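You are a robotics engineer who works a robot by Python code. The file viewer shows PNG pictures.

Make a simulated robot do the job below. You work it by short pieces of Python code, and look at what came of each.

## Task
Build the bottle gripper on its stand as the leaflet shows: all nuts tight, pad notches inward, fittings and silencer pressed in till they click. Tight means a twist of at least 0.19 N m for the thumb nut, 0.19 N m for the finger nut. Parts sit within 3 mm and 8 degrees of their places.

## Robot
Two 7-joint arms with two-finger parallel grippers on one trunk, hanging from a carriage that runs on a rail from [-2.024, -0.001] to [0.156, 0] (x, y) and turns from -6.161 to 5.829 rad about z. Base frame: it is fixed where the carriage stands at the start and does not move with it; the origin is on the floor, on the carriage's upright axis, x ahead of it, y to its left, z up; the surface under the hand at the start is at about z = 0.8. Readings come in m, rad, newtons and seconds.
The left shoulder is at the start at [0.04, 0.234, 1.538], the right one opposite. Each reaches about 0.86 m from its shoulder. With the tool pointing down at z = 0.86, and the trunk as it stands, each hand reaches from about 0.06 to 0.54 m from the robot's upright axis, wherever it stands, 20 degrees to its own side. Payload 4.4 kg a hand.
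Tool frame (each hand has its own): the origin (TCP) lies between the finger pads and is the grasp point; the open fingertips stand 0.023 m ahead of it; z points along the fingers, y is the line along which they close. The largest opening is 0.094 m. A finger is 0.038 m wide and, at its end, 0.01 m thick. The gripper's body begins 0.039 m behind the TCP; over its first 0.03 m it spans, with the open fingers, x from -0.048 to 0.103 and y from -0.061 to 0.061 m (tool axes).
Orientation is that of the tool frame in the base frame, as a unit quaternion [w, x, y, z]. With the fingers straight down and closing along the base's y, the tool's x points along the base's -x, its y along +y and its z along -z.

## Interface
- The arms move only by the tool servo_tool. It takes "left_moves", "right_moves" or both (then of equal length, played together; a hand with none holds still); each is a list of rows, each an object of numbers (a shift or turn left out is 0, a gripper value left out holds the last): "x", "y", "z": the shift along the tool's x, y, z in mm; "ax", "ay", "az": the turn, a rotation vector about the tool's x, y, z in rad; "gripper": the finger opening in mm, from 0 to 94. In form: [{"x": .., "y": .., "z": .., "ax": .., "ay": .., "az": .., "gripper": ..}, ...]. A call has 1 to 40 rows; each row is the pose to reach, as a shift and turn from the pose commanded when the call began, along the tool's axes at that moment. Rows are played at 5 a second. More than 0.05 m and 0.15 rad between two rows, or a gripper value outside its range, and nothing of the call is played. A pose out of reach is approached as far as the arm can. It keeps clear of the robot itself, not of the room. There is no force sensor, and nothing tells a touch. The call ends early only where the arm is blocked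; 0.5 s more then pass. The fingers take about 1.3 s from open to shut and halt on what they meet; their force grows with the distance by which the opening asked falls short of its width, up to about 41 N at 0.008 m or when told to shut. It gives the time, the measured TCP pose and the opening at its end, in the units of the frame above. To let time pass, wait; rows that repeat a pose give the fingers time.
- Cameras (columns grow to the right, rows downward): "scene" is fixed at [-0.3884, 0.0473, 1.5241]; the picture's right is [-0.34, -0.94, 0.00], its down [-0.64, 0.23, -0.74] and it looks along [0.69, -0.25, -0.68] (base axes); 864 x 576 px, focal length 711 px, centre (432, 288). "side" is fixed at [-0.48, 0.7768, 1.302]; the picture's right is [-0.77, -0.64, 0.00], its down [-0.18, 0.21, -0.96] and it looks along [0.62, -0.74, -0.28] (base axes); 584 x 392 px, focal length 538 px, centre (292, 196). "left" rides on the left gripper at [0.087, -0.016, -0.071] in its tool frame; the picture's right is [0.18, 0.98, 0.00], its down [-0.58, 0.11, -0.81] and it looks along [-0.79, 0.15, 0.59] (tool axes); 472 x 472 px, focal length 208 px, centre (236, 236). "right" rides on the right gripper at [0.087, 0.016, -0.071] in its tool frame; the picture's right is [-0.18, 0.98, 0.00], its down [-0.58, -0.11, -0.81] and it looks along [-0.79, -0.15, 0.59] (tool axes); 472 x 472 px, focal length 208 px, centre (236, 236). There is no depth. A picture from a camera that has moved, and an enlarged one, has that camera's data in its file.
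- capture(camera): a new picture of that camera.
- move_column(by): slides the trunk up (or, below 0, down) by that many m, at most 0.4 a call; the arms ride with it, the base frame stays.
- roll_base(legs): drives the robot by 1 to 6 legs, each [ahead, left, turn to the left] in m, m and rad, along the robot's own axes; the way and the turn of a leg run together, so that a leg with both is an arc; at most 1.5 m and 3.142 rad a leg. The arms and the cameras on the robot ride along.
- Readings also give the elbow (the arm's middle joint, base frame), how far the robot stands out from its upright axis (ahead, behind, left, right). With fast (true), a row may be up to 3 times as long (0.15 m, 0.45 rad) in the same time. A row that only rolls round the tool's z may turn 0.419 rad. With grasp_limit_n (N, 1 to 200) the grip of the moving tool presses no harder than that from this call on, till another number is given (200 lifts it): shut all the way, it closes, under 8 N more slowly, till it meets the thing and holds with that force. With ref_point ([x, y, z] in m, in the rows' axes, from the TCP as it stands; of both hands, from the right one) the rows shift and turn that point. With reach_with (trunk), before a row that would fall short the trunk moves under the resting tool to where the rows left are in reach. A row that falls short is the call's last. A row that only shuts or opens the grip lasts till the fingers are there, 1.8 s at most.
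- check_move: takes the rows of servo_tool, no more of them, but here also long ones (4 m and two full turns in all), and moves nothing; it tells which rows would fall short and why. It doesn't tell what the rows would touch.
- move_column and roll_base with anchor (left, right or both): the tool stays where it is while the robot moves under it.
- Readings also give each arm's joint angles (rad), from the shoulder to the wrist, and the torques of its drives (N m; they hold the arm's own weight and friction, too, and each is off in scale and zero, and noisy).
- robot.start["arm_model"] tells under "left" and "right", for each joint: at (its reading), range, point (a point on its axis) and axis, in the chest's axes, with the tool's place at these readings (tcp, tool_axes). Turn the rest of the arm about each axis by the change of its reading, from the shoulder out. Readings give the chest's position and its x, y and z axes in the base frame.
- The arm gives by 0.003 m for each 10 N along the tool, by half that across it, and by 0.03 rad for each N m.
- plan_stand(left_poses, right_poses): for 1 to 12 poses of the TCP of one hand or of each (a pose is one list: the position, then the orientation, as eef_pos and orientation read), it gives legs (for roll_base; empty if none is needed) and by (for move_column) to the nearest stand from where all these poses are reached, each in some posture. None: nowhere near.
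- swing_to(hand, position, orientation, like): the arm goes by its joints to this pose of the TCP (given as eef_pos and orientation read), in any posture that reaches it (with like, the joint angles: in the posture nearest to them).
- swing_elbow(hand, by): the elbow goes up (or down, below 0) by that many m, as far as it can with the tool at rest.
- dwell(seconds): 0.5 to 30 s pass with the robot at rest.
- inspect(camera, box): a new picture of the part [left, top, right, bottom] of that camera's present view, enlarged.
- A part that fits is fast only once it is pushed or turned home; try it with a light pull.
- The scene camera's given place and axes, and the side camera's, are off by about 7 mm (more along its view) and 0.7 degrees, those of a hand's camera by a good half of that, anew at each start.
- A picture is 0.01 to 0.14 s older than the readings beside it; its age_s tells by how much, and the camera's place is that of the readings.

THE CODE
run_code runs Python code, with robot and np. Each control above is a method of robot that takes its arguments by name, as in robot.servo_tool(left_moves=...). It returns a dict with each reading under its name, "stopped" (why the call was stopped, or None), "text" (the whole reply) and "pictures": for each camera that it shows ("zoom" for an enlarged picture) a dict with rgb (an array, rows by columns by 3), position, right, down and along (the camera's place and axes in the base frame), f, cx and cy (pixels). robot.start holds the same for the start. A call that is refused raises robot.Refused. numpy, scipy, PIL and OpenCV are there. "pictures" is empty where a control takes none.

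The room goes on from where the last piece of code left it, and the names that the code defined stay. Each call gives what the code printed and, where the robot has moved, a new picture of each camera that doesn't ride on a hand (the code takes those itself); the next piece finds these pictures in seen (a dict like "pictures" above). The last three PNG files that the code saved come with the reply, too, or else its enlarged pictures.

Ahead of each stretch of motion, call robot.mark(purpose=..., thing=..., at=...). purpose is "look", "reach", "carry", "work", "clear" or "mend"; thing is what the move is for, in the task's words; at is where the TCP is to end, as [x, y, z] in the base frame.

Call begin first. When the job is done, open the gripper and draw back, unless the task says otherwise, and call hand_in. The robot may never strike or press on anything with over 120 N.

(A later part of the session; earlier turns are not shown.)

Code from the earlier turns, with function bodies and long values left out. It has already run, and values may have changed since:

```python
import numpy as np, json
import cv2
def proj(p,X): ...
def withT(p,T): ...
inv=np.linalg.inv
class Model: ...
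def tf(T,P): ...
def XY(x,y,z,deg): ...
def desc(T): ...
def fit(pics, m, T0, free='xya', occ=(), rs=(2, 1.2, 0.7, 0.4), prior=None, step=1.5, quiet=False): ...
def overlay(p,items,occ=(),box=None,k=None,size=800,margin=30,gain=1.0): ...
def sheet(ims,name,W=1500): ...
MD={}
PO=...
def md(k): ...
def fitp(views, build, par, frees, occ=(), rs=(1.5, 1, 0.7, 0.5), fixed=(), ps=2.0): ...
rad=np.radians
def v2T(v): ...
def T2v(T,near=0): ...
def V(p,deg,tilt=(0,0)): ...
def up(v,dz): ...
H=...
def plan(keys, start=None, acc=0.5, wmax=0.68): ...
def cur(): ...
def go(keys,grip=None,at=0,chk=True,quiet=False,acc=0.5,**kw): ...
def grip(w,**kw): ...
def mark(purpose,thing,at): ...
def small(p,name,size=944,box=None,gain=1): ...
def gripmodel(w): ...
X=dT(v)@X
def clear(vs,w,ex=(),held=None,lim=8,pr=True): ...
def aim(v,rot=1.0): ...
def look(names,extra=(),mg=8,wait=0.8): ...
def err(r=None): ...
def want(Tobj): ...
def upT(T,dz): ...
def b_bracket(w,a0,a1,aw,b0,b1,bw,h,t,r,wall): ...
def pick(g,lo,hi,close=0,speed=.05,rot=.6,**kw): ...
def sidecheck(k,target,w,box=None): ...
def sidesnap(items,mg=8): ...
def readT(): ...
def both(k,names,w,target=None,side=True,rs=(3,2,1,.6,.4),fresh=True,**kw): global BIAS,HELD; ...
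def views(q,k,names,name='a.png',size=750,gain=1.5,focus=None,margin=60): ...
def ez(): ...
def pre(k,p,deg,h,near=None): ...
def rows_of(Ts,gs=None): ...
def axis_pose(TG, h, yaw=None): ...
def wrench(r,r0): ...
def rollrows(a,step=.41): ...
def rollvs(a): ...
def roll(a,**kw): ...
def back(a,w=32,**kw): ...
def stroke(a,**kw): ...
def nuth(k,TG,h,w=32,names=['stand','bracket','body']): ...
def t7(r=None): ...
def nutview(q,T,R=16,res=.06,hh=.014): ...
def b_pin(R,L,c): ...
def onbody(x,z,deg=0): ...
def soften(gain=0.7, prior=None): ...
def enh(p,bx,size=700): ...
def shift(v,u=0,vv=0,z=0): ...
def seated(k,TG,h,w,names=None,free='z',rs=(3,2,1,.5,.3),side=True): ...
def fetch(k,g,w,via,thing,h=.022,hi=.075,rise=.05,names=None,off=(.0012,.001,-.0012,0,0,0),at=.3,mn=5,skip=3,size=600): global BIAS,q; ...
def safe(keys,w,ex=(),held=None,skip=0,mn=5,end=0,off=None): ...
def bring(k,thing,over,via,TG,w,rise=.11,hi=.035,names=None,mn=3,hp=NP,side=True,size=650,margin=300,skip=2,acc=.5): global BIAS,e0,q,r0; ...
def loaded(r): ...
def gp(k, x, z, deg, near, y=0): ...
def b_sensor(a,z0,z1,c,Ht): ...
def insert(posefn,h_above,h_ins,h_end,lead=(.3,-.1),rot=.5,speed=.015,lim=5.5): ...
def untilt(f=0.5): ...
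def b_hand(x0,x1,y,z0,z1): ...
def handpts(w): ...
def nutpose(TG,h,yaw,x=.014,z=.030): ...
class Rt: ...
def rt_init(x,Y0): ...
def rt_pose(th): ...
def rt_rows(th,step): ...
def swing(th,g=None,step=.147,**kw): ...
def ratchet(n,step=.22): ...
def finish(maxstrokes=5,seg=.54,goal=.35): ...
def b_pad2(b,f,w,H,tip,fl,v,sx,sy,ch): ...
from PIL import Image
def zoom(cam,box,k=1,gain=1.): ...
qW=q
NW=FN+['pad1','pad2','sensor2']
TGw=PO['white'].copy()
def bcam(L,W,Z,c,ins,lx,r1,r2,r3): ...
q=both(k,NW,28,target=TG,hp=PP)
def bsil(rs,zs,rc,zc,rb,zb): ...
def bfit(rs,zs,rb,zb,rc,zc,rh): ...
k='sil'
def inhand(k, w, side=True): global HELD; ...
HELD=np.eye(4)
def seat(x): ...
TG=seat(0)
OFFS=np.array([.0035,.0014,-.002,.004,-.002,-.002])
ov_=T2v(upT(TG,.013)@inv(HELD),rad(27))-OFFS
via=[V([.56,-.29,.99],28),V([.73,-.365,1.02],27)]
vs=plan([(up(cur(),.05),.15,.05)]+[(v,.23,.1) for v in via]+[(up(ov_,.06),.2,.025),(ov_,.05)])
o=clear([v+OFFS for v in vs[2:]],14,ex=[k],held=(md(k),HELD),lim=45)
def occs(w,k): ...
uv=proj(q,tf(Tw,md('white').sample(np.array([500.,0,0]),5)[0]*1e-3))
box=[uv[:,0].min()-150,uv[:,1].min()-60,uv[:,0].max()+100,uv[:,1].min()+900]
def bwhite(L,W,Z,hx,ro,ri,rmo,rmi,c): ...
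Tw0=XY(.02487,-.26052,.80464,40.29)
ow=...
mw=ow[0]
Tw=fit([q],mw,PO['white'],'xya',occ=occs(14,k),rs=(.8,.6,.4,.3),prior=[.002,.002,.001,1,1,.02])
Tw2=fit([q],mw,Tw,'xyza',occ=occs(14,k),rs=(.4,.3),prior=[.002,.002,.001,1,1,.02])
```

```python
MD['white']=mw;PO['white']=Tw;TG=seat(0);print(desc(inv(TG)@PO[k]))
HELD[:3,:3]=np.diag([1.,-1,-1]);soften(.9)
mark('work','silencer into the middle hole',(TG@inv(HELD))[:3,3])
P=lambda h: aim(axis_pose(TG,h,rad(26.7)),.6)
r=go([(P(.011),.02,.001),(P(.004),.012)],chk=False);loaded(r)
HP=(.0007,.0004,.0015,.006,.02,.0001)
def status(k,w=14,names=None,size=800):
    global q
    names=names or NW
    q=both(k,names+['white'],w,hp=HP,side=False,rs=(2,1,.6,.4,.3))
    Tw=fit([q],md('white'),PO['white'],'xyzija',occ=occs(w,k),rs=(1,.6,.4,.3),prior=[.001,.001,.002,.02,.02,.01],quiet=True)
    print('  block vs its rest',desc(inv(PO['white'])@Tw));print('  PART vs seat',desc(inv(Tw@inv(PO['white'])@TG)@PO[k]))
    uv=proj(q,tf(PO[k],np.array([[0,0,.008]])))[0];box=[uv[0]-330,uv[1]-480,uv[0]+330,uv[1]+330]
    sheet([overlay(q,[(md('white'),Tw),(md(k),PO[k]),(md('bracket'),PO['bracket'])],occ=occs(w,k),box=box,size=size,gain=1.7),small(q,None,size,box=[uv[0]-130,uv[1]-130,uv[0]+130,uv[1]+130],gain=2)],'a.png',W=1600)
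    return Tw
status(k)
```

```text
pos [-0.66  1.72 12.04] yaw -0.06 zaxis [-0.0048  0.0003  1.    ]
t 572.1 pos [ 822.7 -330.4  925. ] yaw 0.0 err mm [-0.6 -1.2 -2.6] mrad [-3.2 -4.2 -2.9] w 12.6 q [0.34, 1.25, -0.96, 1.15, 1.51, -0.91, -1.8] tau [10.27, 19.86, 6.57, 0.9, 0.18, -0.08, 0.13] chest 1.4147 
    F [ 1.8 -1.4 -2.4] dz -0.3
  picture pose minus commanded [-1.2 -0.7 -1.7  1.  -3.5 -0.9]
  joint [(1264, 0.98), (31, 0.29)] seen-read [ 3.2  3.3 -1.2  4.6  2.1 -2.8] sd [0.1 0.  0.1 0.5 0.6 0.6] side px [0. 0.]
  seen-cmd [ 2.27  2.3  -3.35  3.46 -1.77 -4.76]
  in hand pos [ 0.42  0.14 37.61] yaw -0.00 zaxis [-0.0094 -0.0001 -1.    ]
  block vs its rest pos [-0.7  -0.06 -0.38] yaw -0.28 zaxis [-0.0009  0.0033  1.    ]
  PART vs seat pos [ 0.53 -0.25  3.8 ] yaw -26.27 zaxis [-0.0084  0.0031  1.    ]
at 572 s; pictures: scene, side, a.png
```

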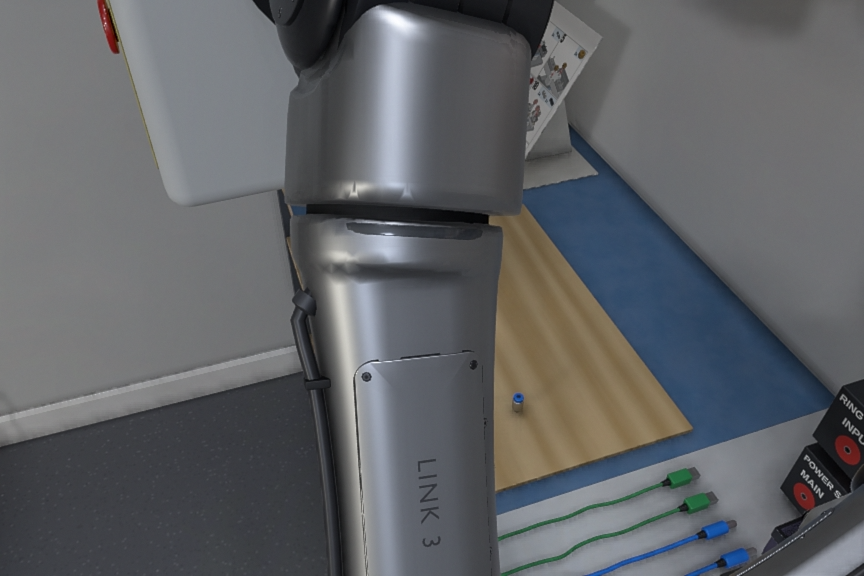

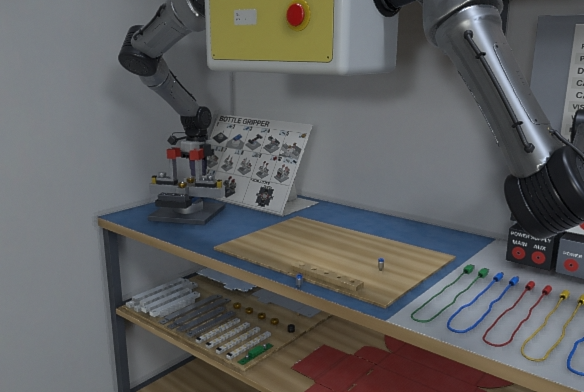

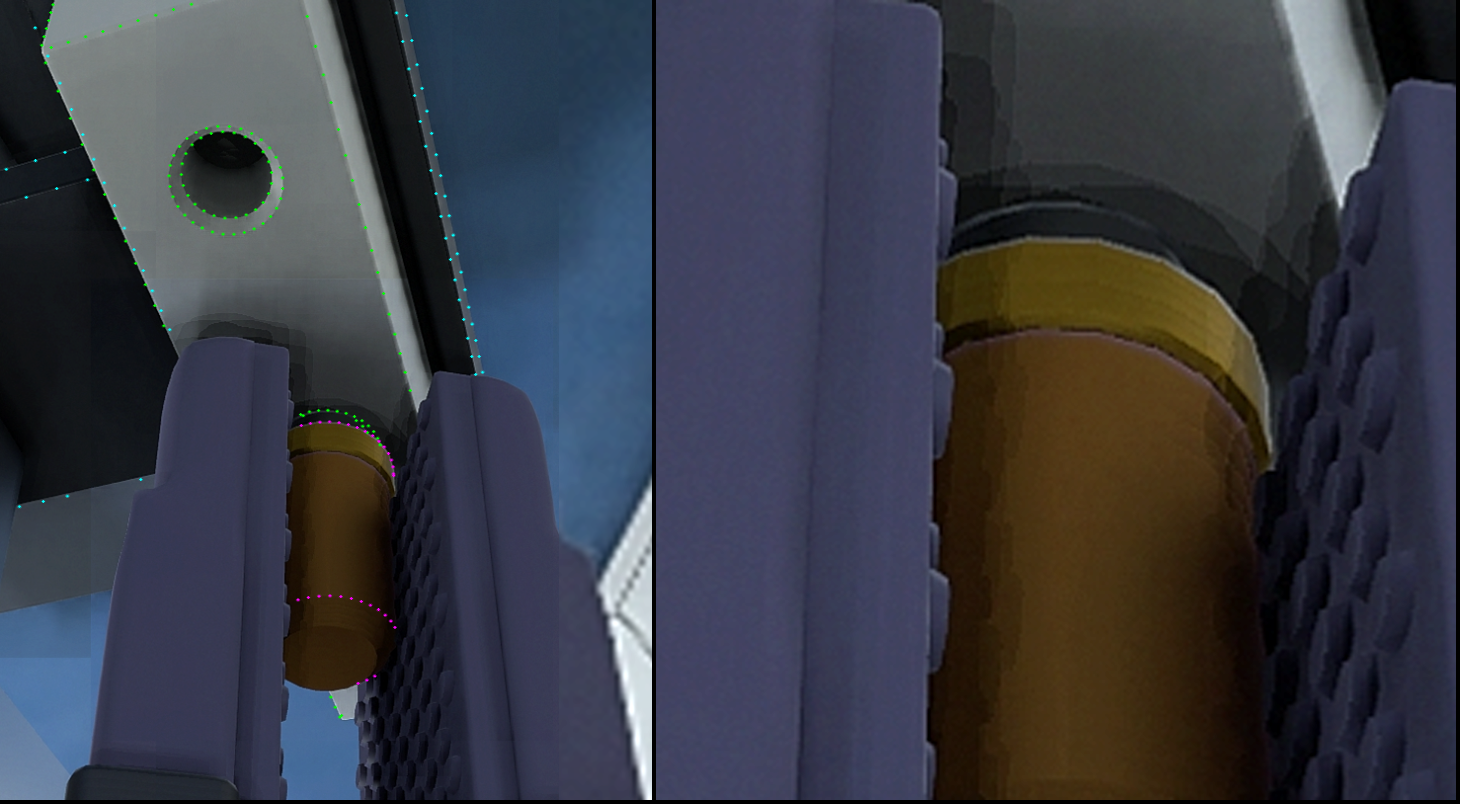

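```python
clear([cur()+H.off,up(cur()+H.off,-.005)],30,ex=[k],lim=20)
B0=cur().copy();h0=.0038;LAT=np.array([-.92,.39,0])
def PP_(h,hc=.001,kk=.24):
    v=up(B0,h-h0);v[:3]+=LAT*kk*max(0,hc-h);return v
mark('work','press the silencer home',(TG@inv(HELD))[:3,3])
r=go([(PP_(.001),.01,.0005),(PP_(-.003),.01)],chk=False);loaded(r)
status(k)
```

```text
clearance {'body': (16.1, 'finger', 0.0), 'white': (4.0, 'finger', 1.0), 'finger1': (19.8, 'wrist', 0.0), 'nutb1': (15.9, 'finger', 1.0), 'pad2': (10.0, 'wrist', 1.0)}
t 573.1 pos [ 824.1 -328.7  921.5] yaw 0.1 err mm [1.6 0.2 0.7] mrad [-1.2 -2.2 -0.9] w 12.6 q [0.34, 1.24, -0.96, 1.14, 1.51, -0.92, -1.81] tau [8.02, 17.28, 4.97, 0.74, -0.01, 0.37, 0.16] chest 1.4149 
    F [0.3 0.  6.5] dz 3.0
  picture pose minus commanded [ 0.5 -0.8  2.3  0.9 -3.3  2.4]
  joint [(1158, 0.96), (31, 0.22)] seen-read [ 2.8  1.9 -0.6  4.7  3.8 -2.4] sd [0.1 0.  0.1 0.5 0.6 0.6] side px [0. 0.]
  seen-cmd [ 3.89  1.63  0.89  4.58  1.08 -1.61]
  in hand pos [ 0.45  0.15 37.6 ] yaw -0.00 zaxis [-0.0113 -0.0003 -0.9999]
  block vs its rest pos [-0.04 -0.36 -1.13] yaw -0.63 zaxis [-0.0235  0.0089  0.9997]
  PART vs seat pos [ 0.91 -0.55  1.97] yaw -25.84 zaxis [ 0.0142 -0.0052  0.9999]
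at 573 s; pictures: scene, side, a.png
```

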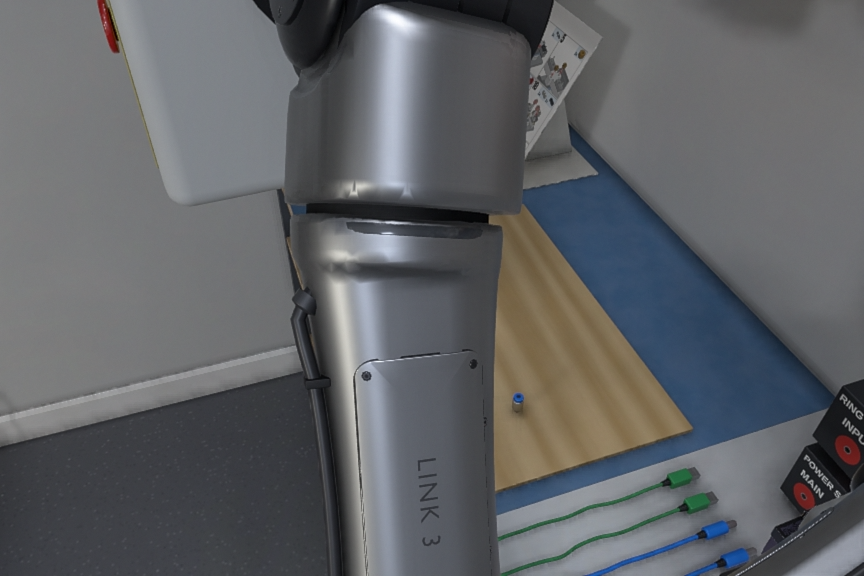

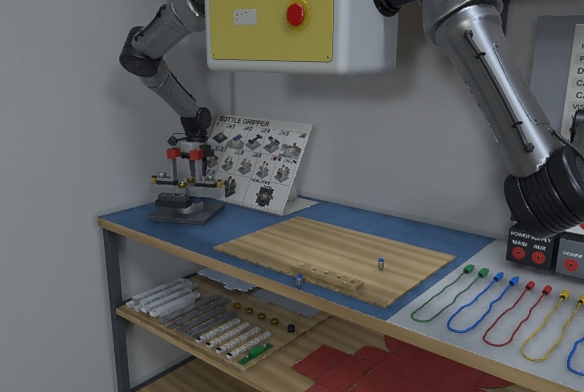

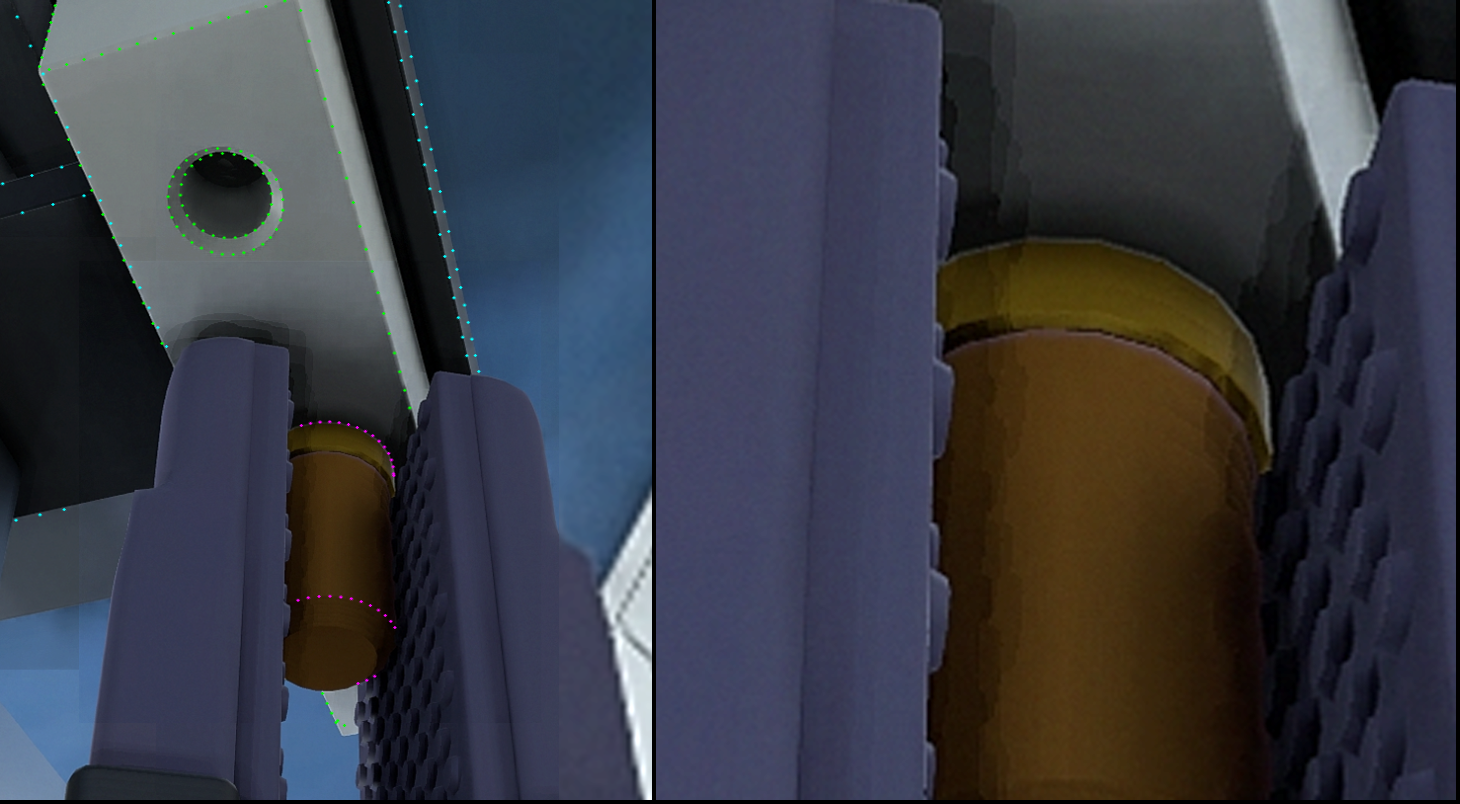

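```python
def status(k,w=14,names=None,size=800,free='xya'):
    global q
    names=names or NW
    q=both(k,names+['white'],w,hp=HP,side=False,rs=(2,1,.6,.4,.3))
    Tw=fit([q],md('white'),PO['white'],free,occ=occs(w,k),rs=(1,.6,.4,.3),prior=[.001,.001,.002,.02,.02,.01],quiet=True)
    print('  block vs its rest',desc(inv(PO['white'])@Tw));print('  PART vs seat',desc(inv(Tw@inv(PO['white'])@TG)@PO[k]))
    uv=proj(q,tf(PO[k],np.array([[0,0,.008]])))[0];box=[uv[0]-330,uv[1]-480,uv[0]+330,uv[1]+330]
    sheet([overlay(q,[(md('white'),Tw),(md(k),PO[k]),(md('bracket'),PO['bracket'])],occ=occs(w,k),box=box,size=size,gain=1.7),small(q,None,size,box=[uv[0]-130,uv[1]-130,uv[0]+130,uv[1]+130],gain=2)],'a.png',W=1600)
    H.qs.append(q);return Tw
H.qs=[q]
print('before: part vs seat',desc(inv(TG)@PO[k]))
r=go([(PP_(-.008),.01)],chk=False);loaded(r)
status(k)
```

```text
before: part vs seat pos [ 0.3  -0.7   0.86] yaw -26.48 zaxis [-0.0094  0.0035  0.9999]
t 573.8 pos [ 824.1 -328.7  921.5] yaw 0.1 err mm [ 2.7 -0.3  5.7] mrad [-1.2 -2.2 -0.9] w 12.6 q [0.34, 1.24, -0.95, 1.14, 1.51, -0.91, -1.8] tau [5.47, 12.38, 3.41, -0.68, -0.37, 0.96, 0.1] chest 1.4158 
    F [-4.1  4.5 21. ] dz 8.0
  picture pose minus commanded [ 1.6 -1.3  7.2  1.2 -4.   3. ]
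  joint [(1180, 0.99), (29, 0.22)] seen-read [ 2.9  1.9 -0.6  4.9  2.9 -2.3] sd [0.1 0.  0.1 0.5 0.6 0.7] side px [0. 0.]
  seen-cmd [ 5.03  1.12  5.84  4.94 -0.19 -1.27]
  in hand pos [ 0.45  0.12 37.61] yaw -0.00 zaxis [-0.012  -0.0008 -0.9999]
  block vs its rest pos [-0.45 -0.48  0.  ] yaw -0.20 zaxis [0. 0. 1.]
  PART vs seat pos [ 0.74 -0.28  0.8 ] yaw -26.26 zaxis [-0.009   0.0053  0.9999]
at 574 s; pictures: scene, side, a.png
```

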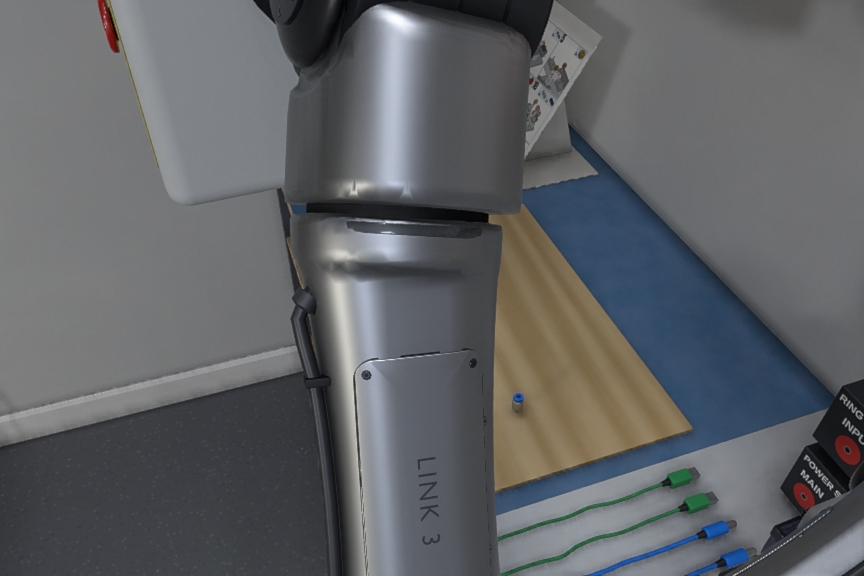

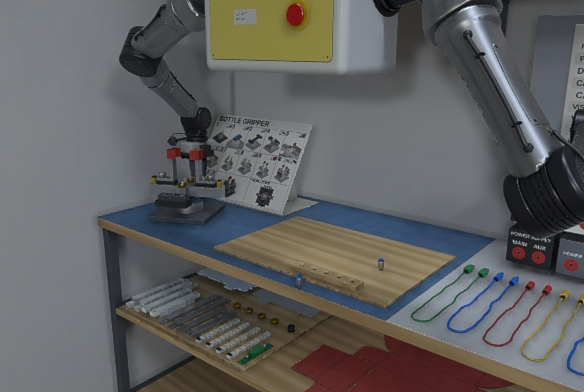

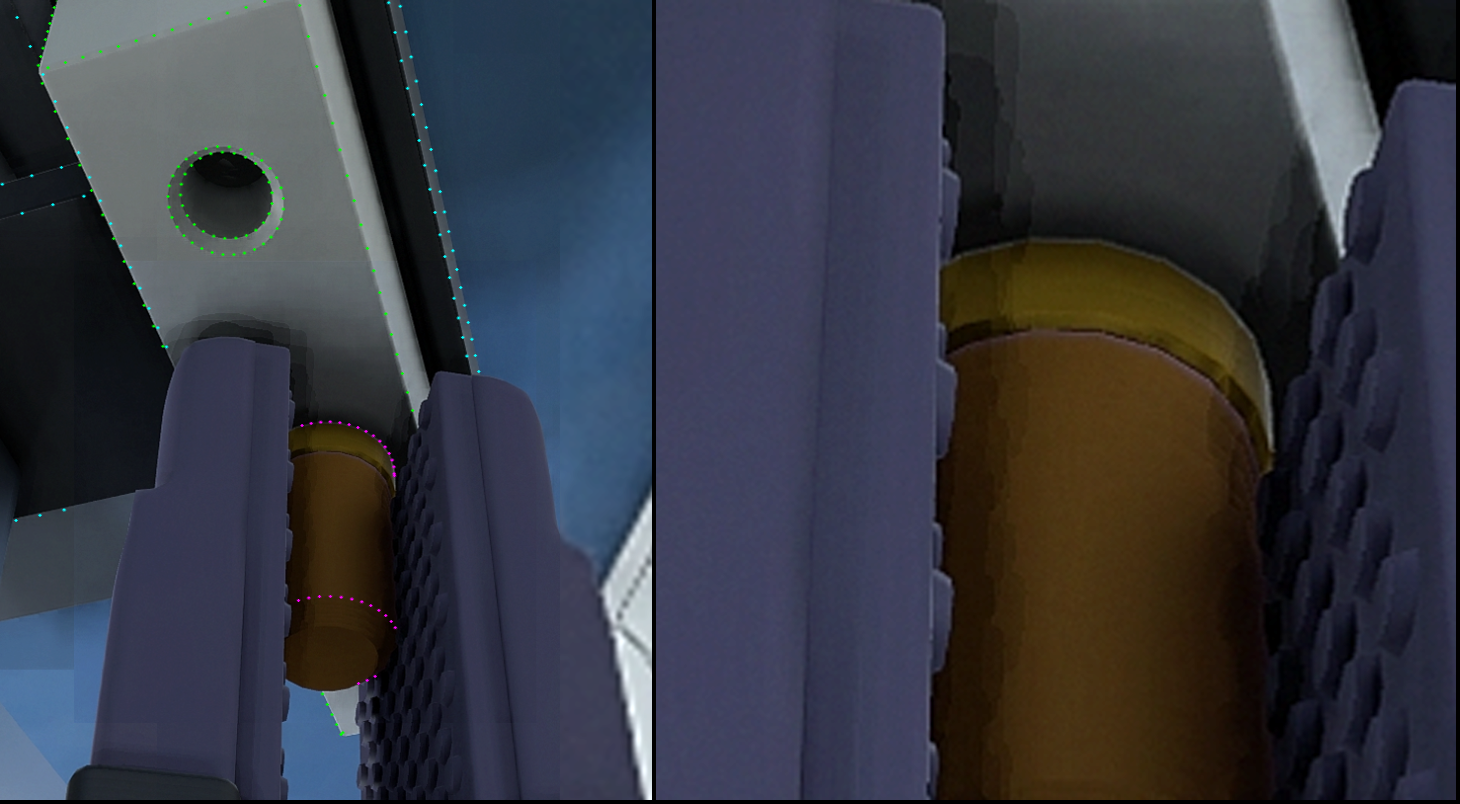

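```python
mark('work','light pull on the silencer',up(B0,-.0005))
r=go([(PP_(.001),.015,.0005),(PP_(.0037),.008)],chk=False);loaded(r)
def pulled(k,w=14):
    global q
    Tw0=PO['white'].copy()
    q=both(k,NW,w,hp=HP,side=False,rs=(2,1,.6,.4,.3))
    res=[]
    for dz in(0,.0012,.0025):
        T_=fit([q],md('white'),upT(Tw0,dz),'xyz',occ=occs(w,k),rs=(.8,.6,.4,.3),prior=[.0005,.0005,.003,.02,.02,.01]);res.append(T_)
    print('  part above its seat',desc(inv(TG)@PO[k]))
    H.qs.append(q)
    uv=proj(withT(q,X),tf(HELD,np.array([[0,0,.008]])))[0];box=[uv[0]-380,uv[1]-760,uv[0]+280,uv[1]+200]
    sheet([small(p_,None,800,box=box,gain=2) for p_ in H.qs[-2:]],'a.png',W=1600)
pulled(k)
p=sidesnap([(md('white'),PO['white'])],10);Image.fromarray(overlay(p,[(md('white'),PO['white'])],occ=occs(14,k),box=p['box'],size=900,gain=1.5)).save('b.png')
```

```text
t 575.1 pos [ 824.3 -328.4  924.2] yaw 0.1 err mm [ 1.   0.8 -3.3] mrad [-1.2 -6.2 -0.9] w 12.6 q [0.34, 1.25, -0.95, 1.14, 1.52, -0.91, -1.81] tau [9.97, 21.22, 6.94, 0.45, 0.02, -0.07, 0.13] chest 1.4150 
    F [ 0.7 -2.1 -3.8] dz -1.0
  picture pose minus commanded [-0.1  0.1 -2.6  0.3 -3.3 -0.1]
  joint [(1123, 0.93), (30, 0.31)] seen-read [ 2.7  2.4 -1.4  4.1  2.8 -1.8] sd [0.1 0.  0.1 0.5 0.6 0.7] side px [0. 0.]
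  seen-cmd [ 3.18  2.85 -4.43  3.67 -1.99 -2.34]
  in hand pos [ 0.43  0.13 37.6 ] yaw -0.00 zaxis [-0.0114 -0.0006 -0.9999]
  fit n [123] med px 0.36 inl 0.82 d [-0.28  0.19  0.8   0.    0.    0.  ]
  fit n [123] med px 0.35 inl 0.81 d [-0.27  0.19 -0.39  0.    0.    0.  ]
  fit n [123] med px 0.35 inl 0.82 d [-0.27  0.19 -1.69  0.    0.    0.  ]
  part above its seat pos [ 0.8  -0.12  2.25] yaw -26.53 zaxis [-0.0086  0.0069  0.9999]
at 575 s; pictures: scene, side, a.png, b.png
```

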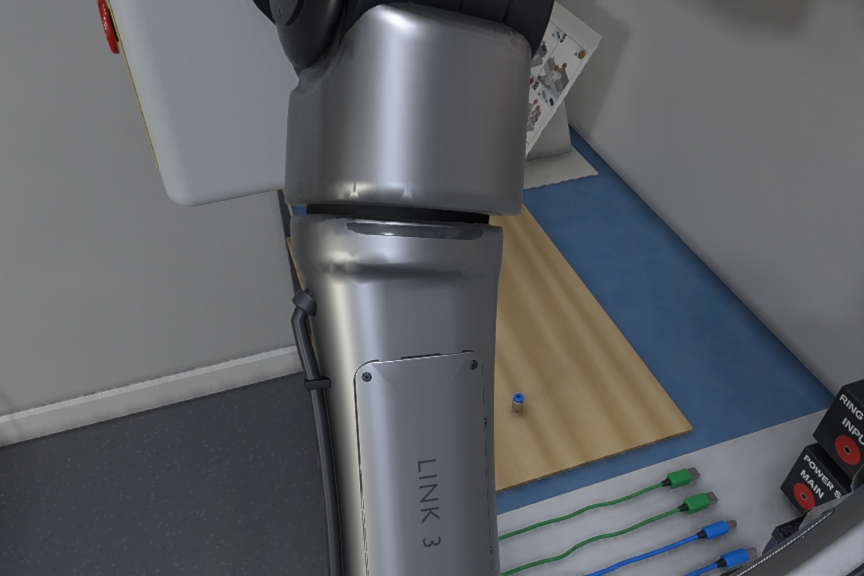

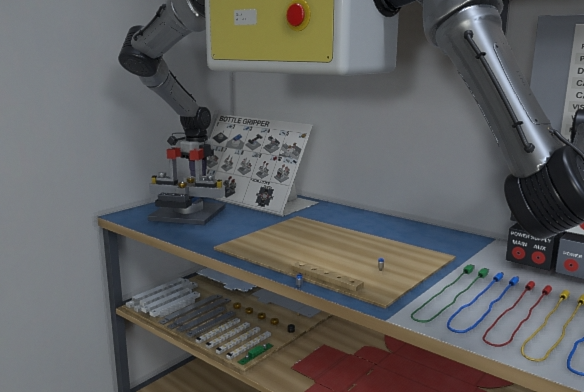

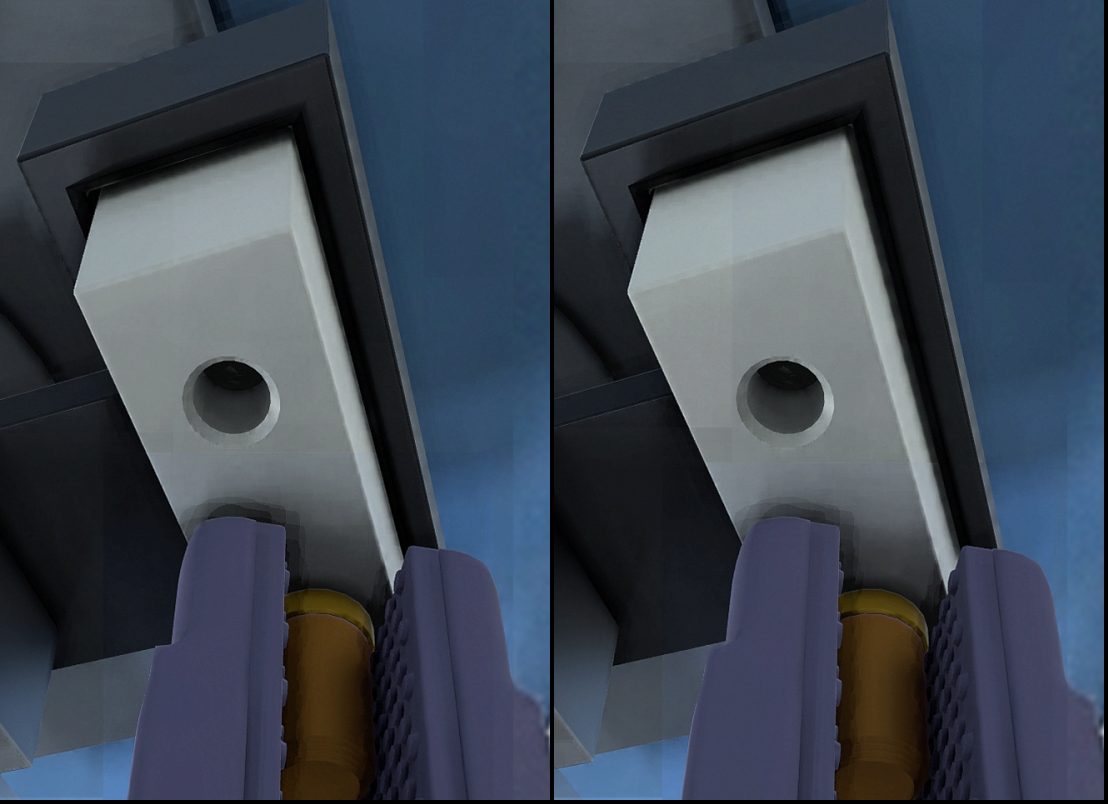

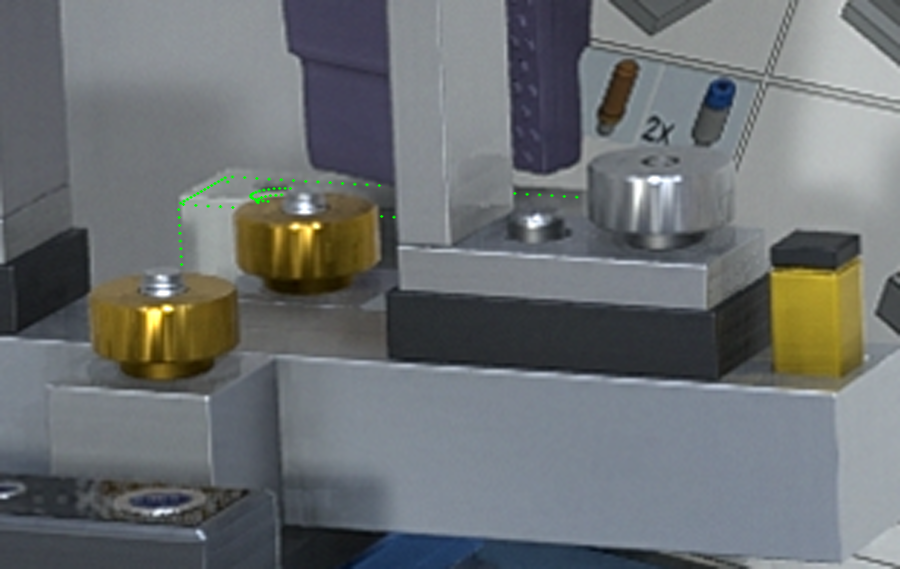

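```python
def relpose(p_,Tinit):
    # the block in the tool frame, from the hand picture alone
    pt=withT(p_,X);return fit([pt],md('white'),Tinit,'xyz',occ=[(gripmodel(14),np.eye(4))],rs=(.8,.5,.3,.3),quiet=True)
def imshift(a,b,uv,s=90):
    x,y=int(uv[0]),int(uv[1]);A=cv2.cvtColor(a['rgb'][y-s:y+s,x-s:x+s],cv2.COLOR_RGB2GRAY).astype(np.float32);B=cv2.cvtColor(b['rgb'][y-s:y+s,x-s:x+s],cv2.COLOR_RGB2GRAY).astype(np.float32)
    M=np.eye(2,3,dtype=np.float32);cv2.findTransformECC(A,B,M,cv2.MOTION_TRANSLATION,(3,60,1e-5),None,5);return np.round(M[:,2],2)
mark('work','press the silencer home',(TG@inv(HELD))[:3,3])
r=go([(PP_(.001),.01,.0005),(PP_(-.0105,kk=.28),.015)],chk=False);loaded(r)
status(k)
uvh=proj(q,tf(PO['white'],np.array([[.033,0,.03]])))[0];uvs=proj(q,tf(PO[k],np.array([[0,0,.012]])))[0]
for a in H.qs[1:]: print('hole shift px',imshift(H.qs[0],a,uvh),'silencer',imshift(H.qs[0],a,uvs,50))
print('1 mm up of the hand =',proj(q,tf(PO['white'],np.array([[.033,0,.029]])))[0]-uvh)
```

```text
t 576.5 pos [ 822.7 -328.9  922.8] yaw 0.1 err mm [ 2.3 -0.9  9.5] mrad [-1.2 -4.2 -0.9] w 12.6 q [0.34, 1.24, -0.95, 1.14, 1.51, -0.91, -1.8] tau [4.24, 10.31, 2.33, -1.01, -0.59, 1.16, 0.14] chest 1.4158 
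    F [-5.4  6.  27.3] dz 11.8
  picture pose minus commanded [ 2.5 -0.   9.6  1.  -4.   0.5]
  joint [(1216, 0.97), (30, 0.29)] seen-read [ 3.7  2.  -1.2  3.9  3.6 -2.9] sd [0.1 0.  0.1 0.5 0.6 0.6] side px [0. 0.]
  seen-cmd [ 6.12  1.55  8.35  3.84 -0.55 -3.1 ]
  in hand pos [ 0.41  0.11 37.58] yaw -0.00 zaxis [-0.0102 -0.0005 -0.9999]
  block vs its rest pos [0.03 0.29 0.  ] yaw -0.38 zaxis [0. 0. 1.]
  PART vs seat pos [ 0.77 -0.37  0.85] yaw -26.14 zaxis [-0.009   0.0053  0.9999]
hole shift px [-0.5   0.11] silencer [-0.05  0.2 ]
hole shift px [-0.58  0.21] silencer [0.   0.22]
hole shift px [-0.7   0.41] silencer [-0.12  0.26]
1 mm up of the hand = [ 0.4811 -6.2361]
at 577 s; pictures: scene, side, a.png
```

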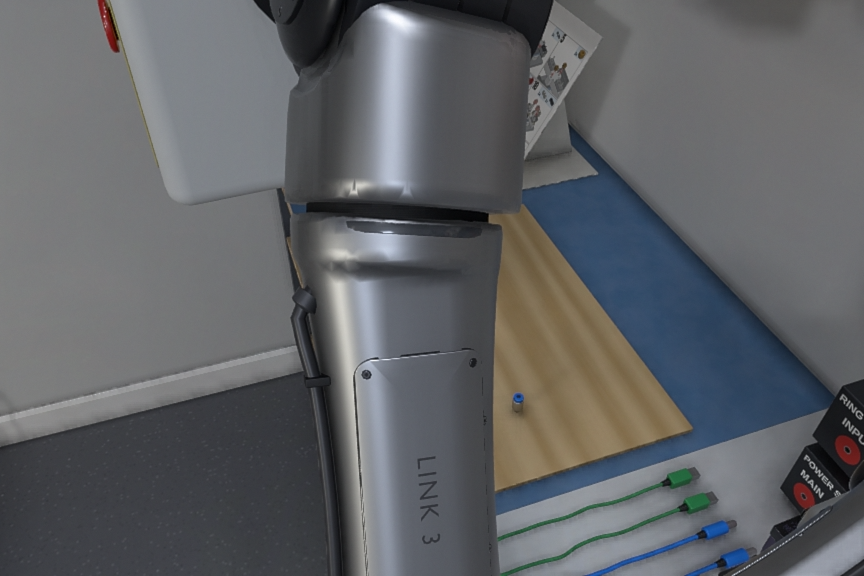

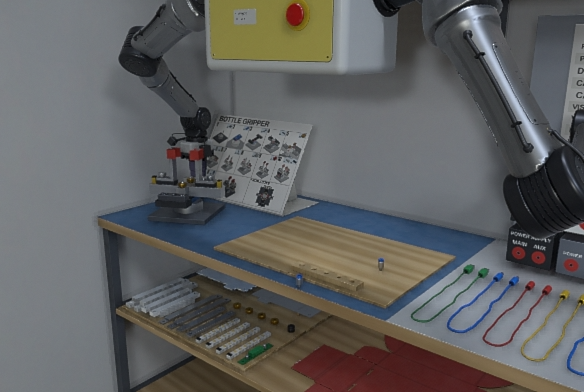

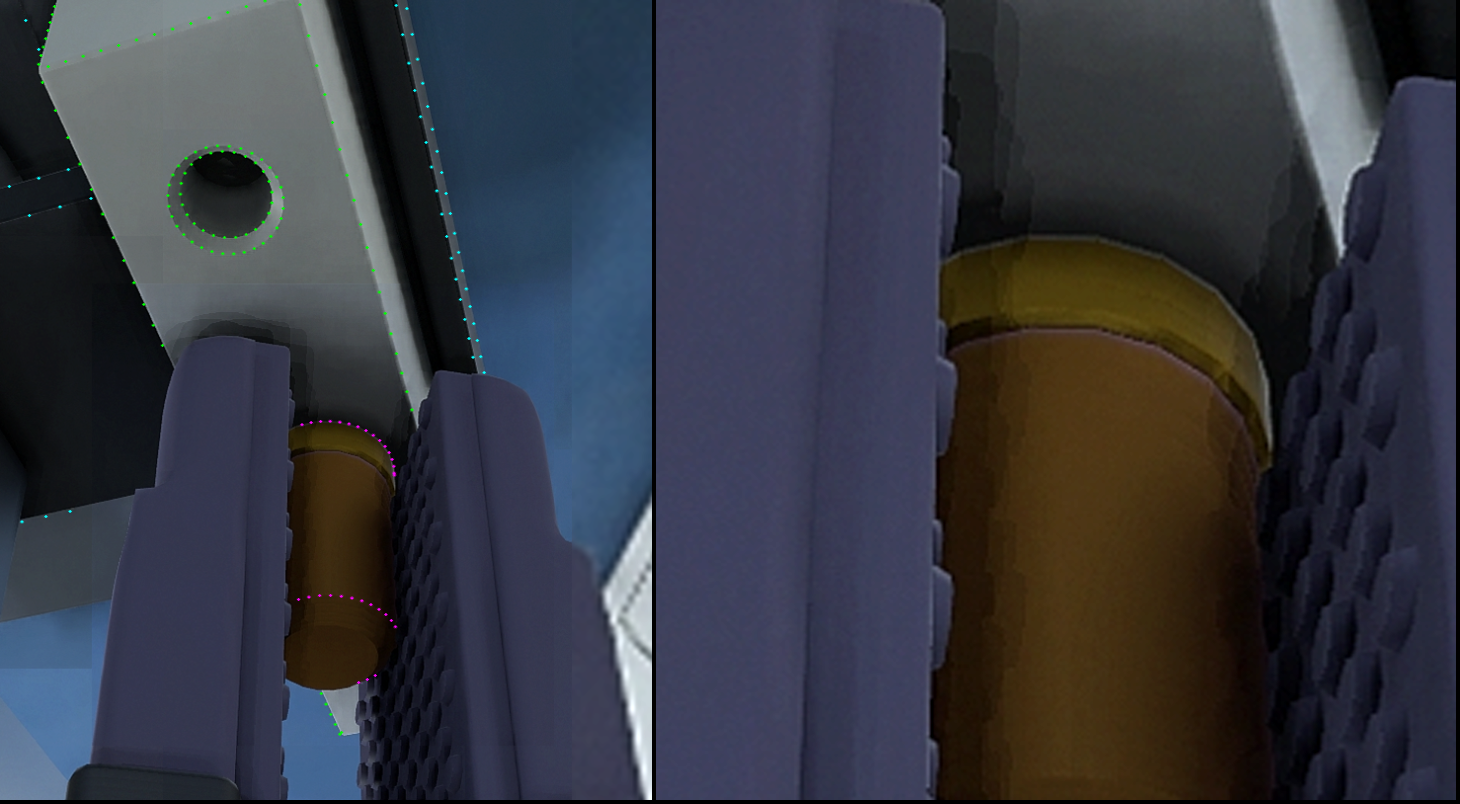

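```python
mark('clear','silencer',PP_(.001))
go([(PP_(.001),.025)],chk=False,quiet=True);r=grip(34)
PO['sil']=seat(0)
H.p=None
q=both(None,NW,34,rs=(2,1,.6,.4,.3))
oc=[(gripmodel(34),H.seen)]+[(md(j),PO[j]) for j in NW]
q=withT(look(['white','sil','bracket']),H.seen@X)
Tw=fit([q],md('white'),PO['white'],'xya',occ=oc+[(md('sil'),PO['sil'])],rs=(1,.6,.4,.3));print('block',desc(inv(TGw)@Tw));PO['white']=Tw
Ts=fit([q],md('sil'),seat(0),'z',occ=oc,rs=(1,.6,.4,.3));print('silencer on axis',desc(inv(seat(0))@Ts))
Ts2=fit([q],md('sil'),seat(0),'xyz',occ=oc,rs=(1,.6,.4,.3));print('silencer free',desc(inv(seat(0))@Ts2))
PO['sil']=seat(0)
uv=proj(q,tf(PO['sil'],np.array([[0,0,.008]])))[0];box=[uv[0]-330,uv[1]-480,uv[0]+330,uv[1]+330]
sheet([overlay(q,[(md('white'),Tw),(md('sil'),Ts)],occ=oc,box=box,size=800,gain=1.7),small(q,None,800,box=[uv[0]-130,uv[1]-130,uv[0]+130,uv[1]+130],gain=2)],'a.png',W=1600)
```

```text
t 578.4 pos [ 823.6 -330.2  923.2] yaw 0.1 err mm [ 0.3 -1.  -1.6] mrad [-1.2 -4.2 -2.9] w 33.6 q [0.34, 1.25, -0.95, 1.14, 1.51, -0.91, -1.8] tau [9.79, 19.65, 6.42, 0.68, 0.12, 0.01, 0.14] chest 1.4147 
  picture pose minus commanded [-1.1 -0.1 -2.8 -0.8 -2.  -1. ]
  joint [(1005, 0.96)] seen-read [ 3.4  3.  -0.2  4.1  1.6 -2.5] sd [0.1 0.  0.1 0.5 0.6 0.7] side px [0. 0.]
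  seen-cmd [ 2.98  2.47 -2.45  3.13 -1.5  -4.49]
  picture pose minus commanded [-1.1 -0.1 -2.8 -0.8 -2.  -1. ]
  fit n [184] med px 0.68 inl 0.85 d [-0.4   0.24  0.    0.    0.   -6.01]
block pos [-0.04  0.07  0.  ] yaw -0.02 zaxis [0. 0. 1.]
  fit n [91] med px 0.33 inl 0.90 d [0.   0.   0.32 0.   0.   0.  ]
silencer on axis pos [0.   0.   0.32] yaw 0.00 zaxis [0. 0. 1.]
  fit n [91] med px 0.55 inl 0.90 d [ 0.45 -0.17  0.7   0.    0.    0.  ]
silencer free pos [ 0.45 -0.17  0.7 ] yaw 0.00 zaxis [0. 0. 1.]
at 578 s; pictures: scene, side, a.png
```

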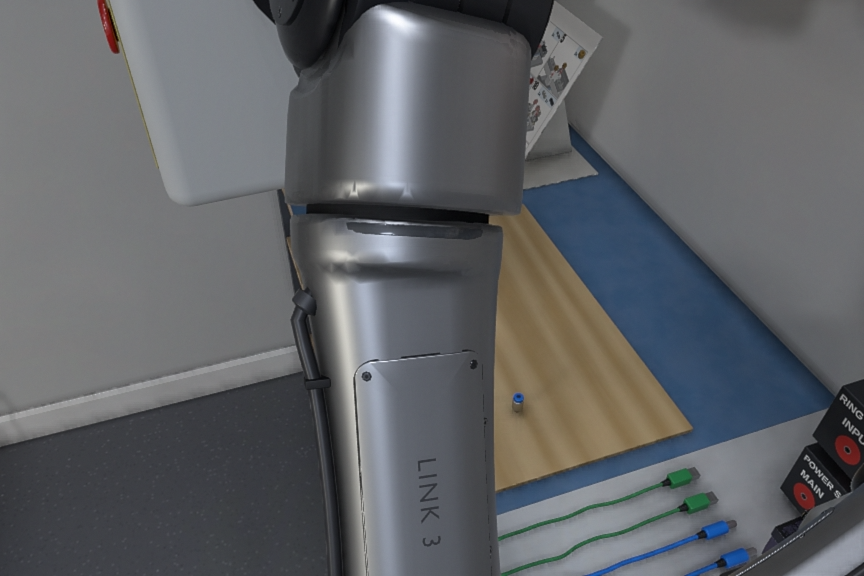

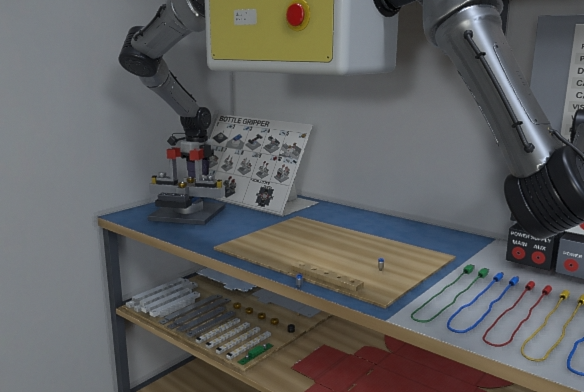

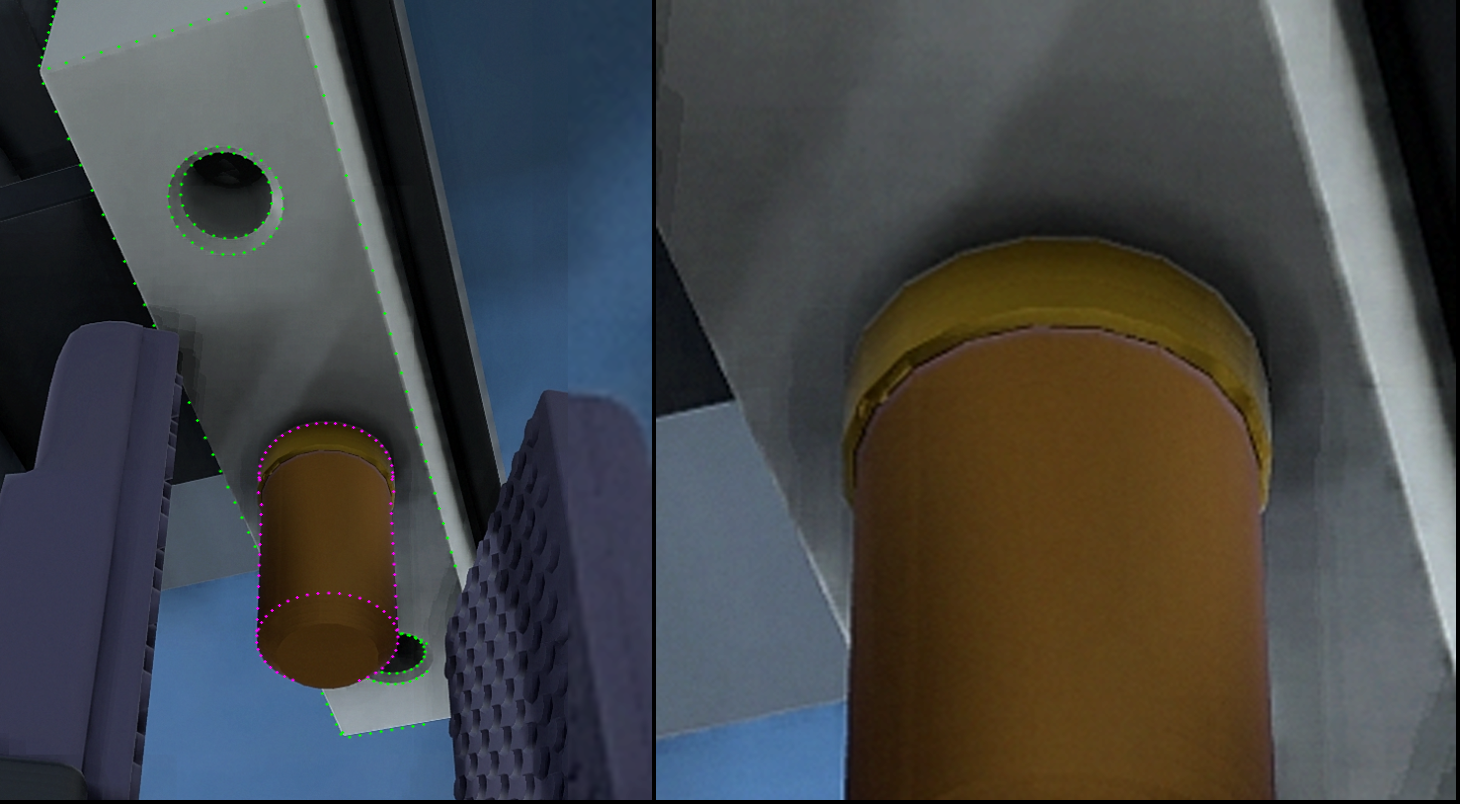

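```python
k='fit1';g=gp(k,0,36.5,27,27)
via=[V([.73,-.365,1.02],10),V([.36,-.29,.96],22)]
vs=plan([(up(cur(),.07),.1,.025)]+[(v,.23,.1) for v in via]+[(up(g,.07),.23,.05),(up(g,.025),.1)])
o=clear([cur()+H.off]+[v+OFFS for v in vs],34,lim=40)
assert min(v[0] for n,v in o.items() if n not in('white','sil','fit1'))>9
fetch(k,g,36,via,'first fitting',h=.024,hi=.07,rise=.07,at=.35,off=(0,.0012,-.001,0,0,0))
```

```text
clearance {'bracket': (26.1, 'finger', 0.0), 'body': (14.5, 'finger', 0.0), 'white': (7.1, 'finger', 0.0), 'finger1': (20.0, 'wrist', 0.0), 'finger2': (29.6, 'body', 0.0), 'nutb1': (14.6, 'finger', 0.0), 'sil': (9.0, 'finger', 0.03), 'stand': (22.6, 'finger', 0.0), 'pad1': (21.8, 'body', 0.0), 'pad2': (13.1, 'wrist', 0.0), 'fit1': (10.2, 'finger', 1.0), 'board': (34.8, 'finger', 1.0)}
clearance {}
clearance {'fit1': (11.0, 'finger', 1.0), 'board': (11.9, 'finger', 1.0)}
t 583.4 pos [  96.9 -238.6  866.4] yaw 26.7 err mm [-1.2  0.9  0.3] mrad [-5.  -1.5 -2.4] w 35.7 q [0.29, 0.14, -1.35, 1.65, 0.31, -1.58, 0.21] tau [8.63, -6.26, 2.77, 8.49, 0.05, 0.07, 0.18] chest 1.4134 
  picture pose minus commanded [-0.1  0.6 -0.3 -6.3 -2.7 -2.1]
  joint [(109, 0.55)] seen-read [ 0.1  0.  -0.4 -0.   0.  -0.3] sd [0.4 0.3 0.6 3.  2.9 2.9] side px [0. 0.]
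  seen-cmd [-0.58  0.79 -0.46 -5.68 -2.06 -2.51]
  in tool pos [ 0.62 -0.29 61.04] yaw 26.67 zaxis [ 0.0013  0.003  -1.    ]
at 583 s; pictures: scene, side, a.png
```

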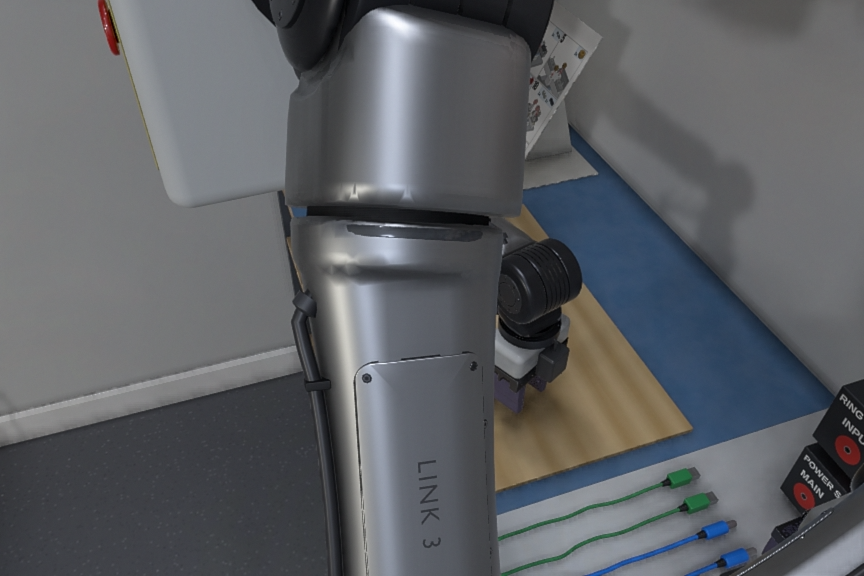

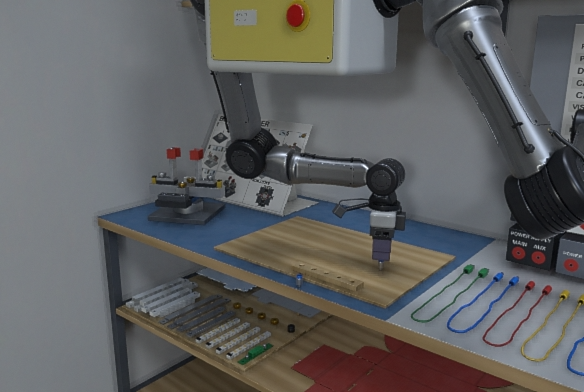

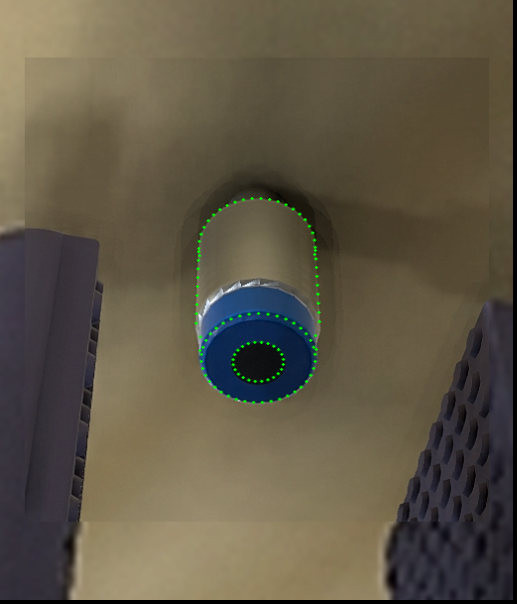

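```python
mark('reach','first fitting',g)
r=pick(g,10.5,15.5)
HELD=inv(v2T(g))@PO[k]
p,pD,gm,Tt=inhand(k,14)
Hh=fit([p],md(k),HELD,'xyz',occ=[(gm,np.eye(4))],rs=(1.5,1,.6,.4),prior=[.002,.002,.002,1,1,1]);print('hand only',desc(Hh))
p2=sidesnap([(md('white'),upT(PO['white'],.02)),(md('white'),PO['white'])],8)
sheet([overlay(p,[(md(k),Hh),(gm,np.eye(4))],size=600,gain=1.5),overlay(pD,[(md(k),Tt@Hh),(gm,Tt)],box=pD['box'],size=500,gain=1.5),overlay(p2,[(md('sil'),PO['sil']),(md('white'),PO['white'])],occ=[(md(j),PO[j]) for j in NW],box=p2['box'],size=700,gain=1.5)],'a.png',W=1600)
```

```text
t 584.4 pos [  98.4 -238.3  841.5] yaw 27.2 err mm [-0.1  0.9 -0.2] mrad [ 0.8 -4.3 -3.9] w 35.7 q [0.28, 0.13, -1.35, 1.57, 0.3, -1.51, 0.2] tau [9.25, -7.29, 2.98, 8.06, 0.15, 0.05, 0.09] chest 1.4133 
t 585.3 pos [  98.  -238.6  842. ] yaw 27.2 err mm [-0.5  0.6  0.3] mrad [ 0.8 -1.8  2.8] w 12.3 q [0.28, 0.13, -1.35, 1.57, 0.3, -1.5, 0.2] tau [8.83, -7.07, 2.9, 8.17, 0.13, 0.0, 0.13] chest 1.4133 
  picture pose minus commanded [ 0.1  0.3 -1.2 -0.3 -2.3  0.6]
  fit n [61] med px 0.79 inl 0.61 d [-0.42 -0.37  0.89  0.    0.    0.  ]
hand only pos [-0.54  0.14 35.61] yaw 27.00 zaxis [ 0.  0. -1.]
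at 585 s; pictures: scene, side, a.png
```

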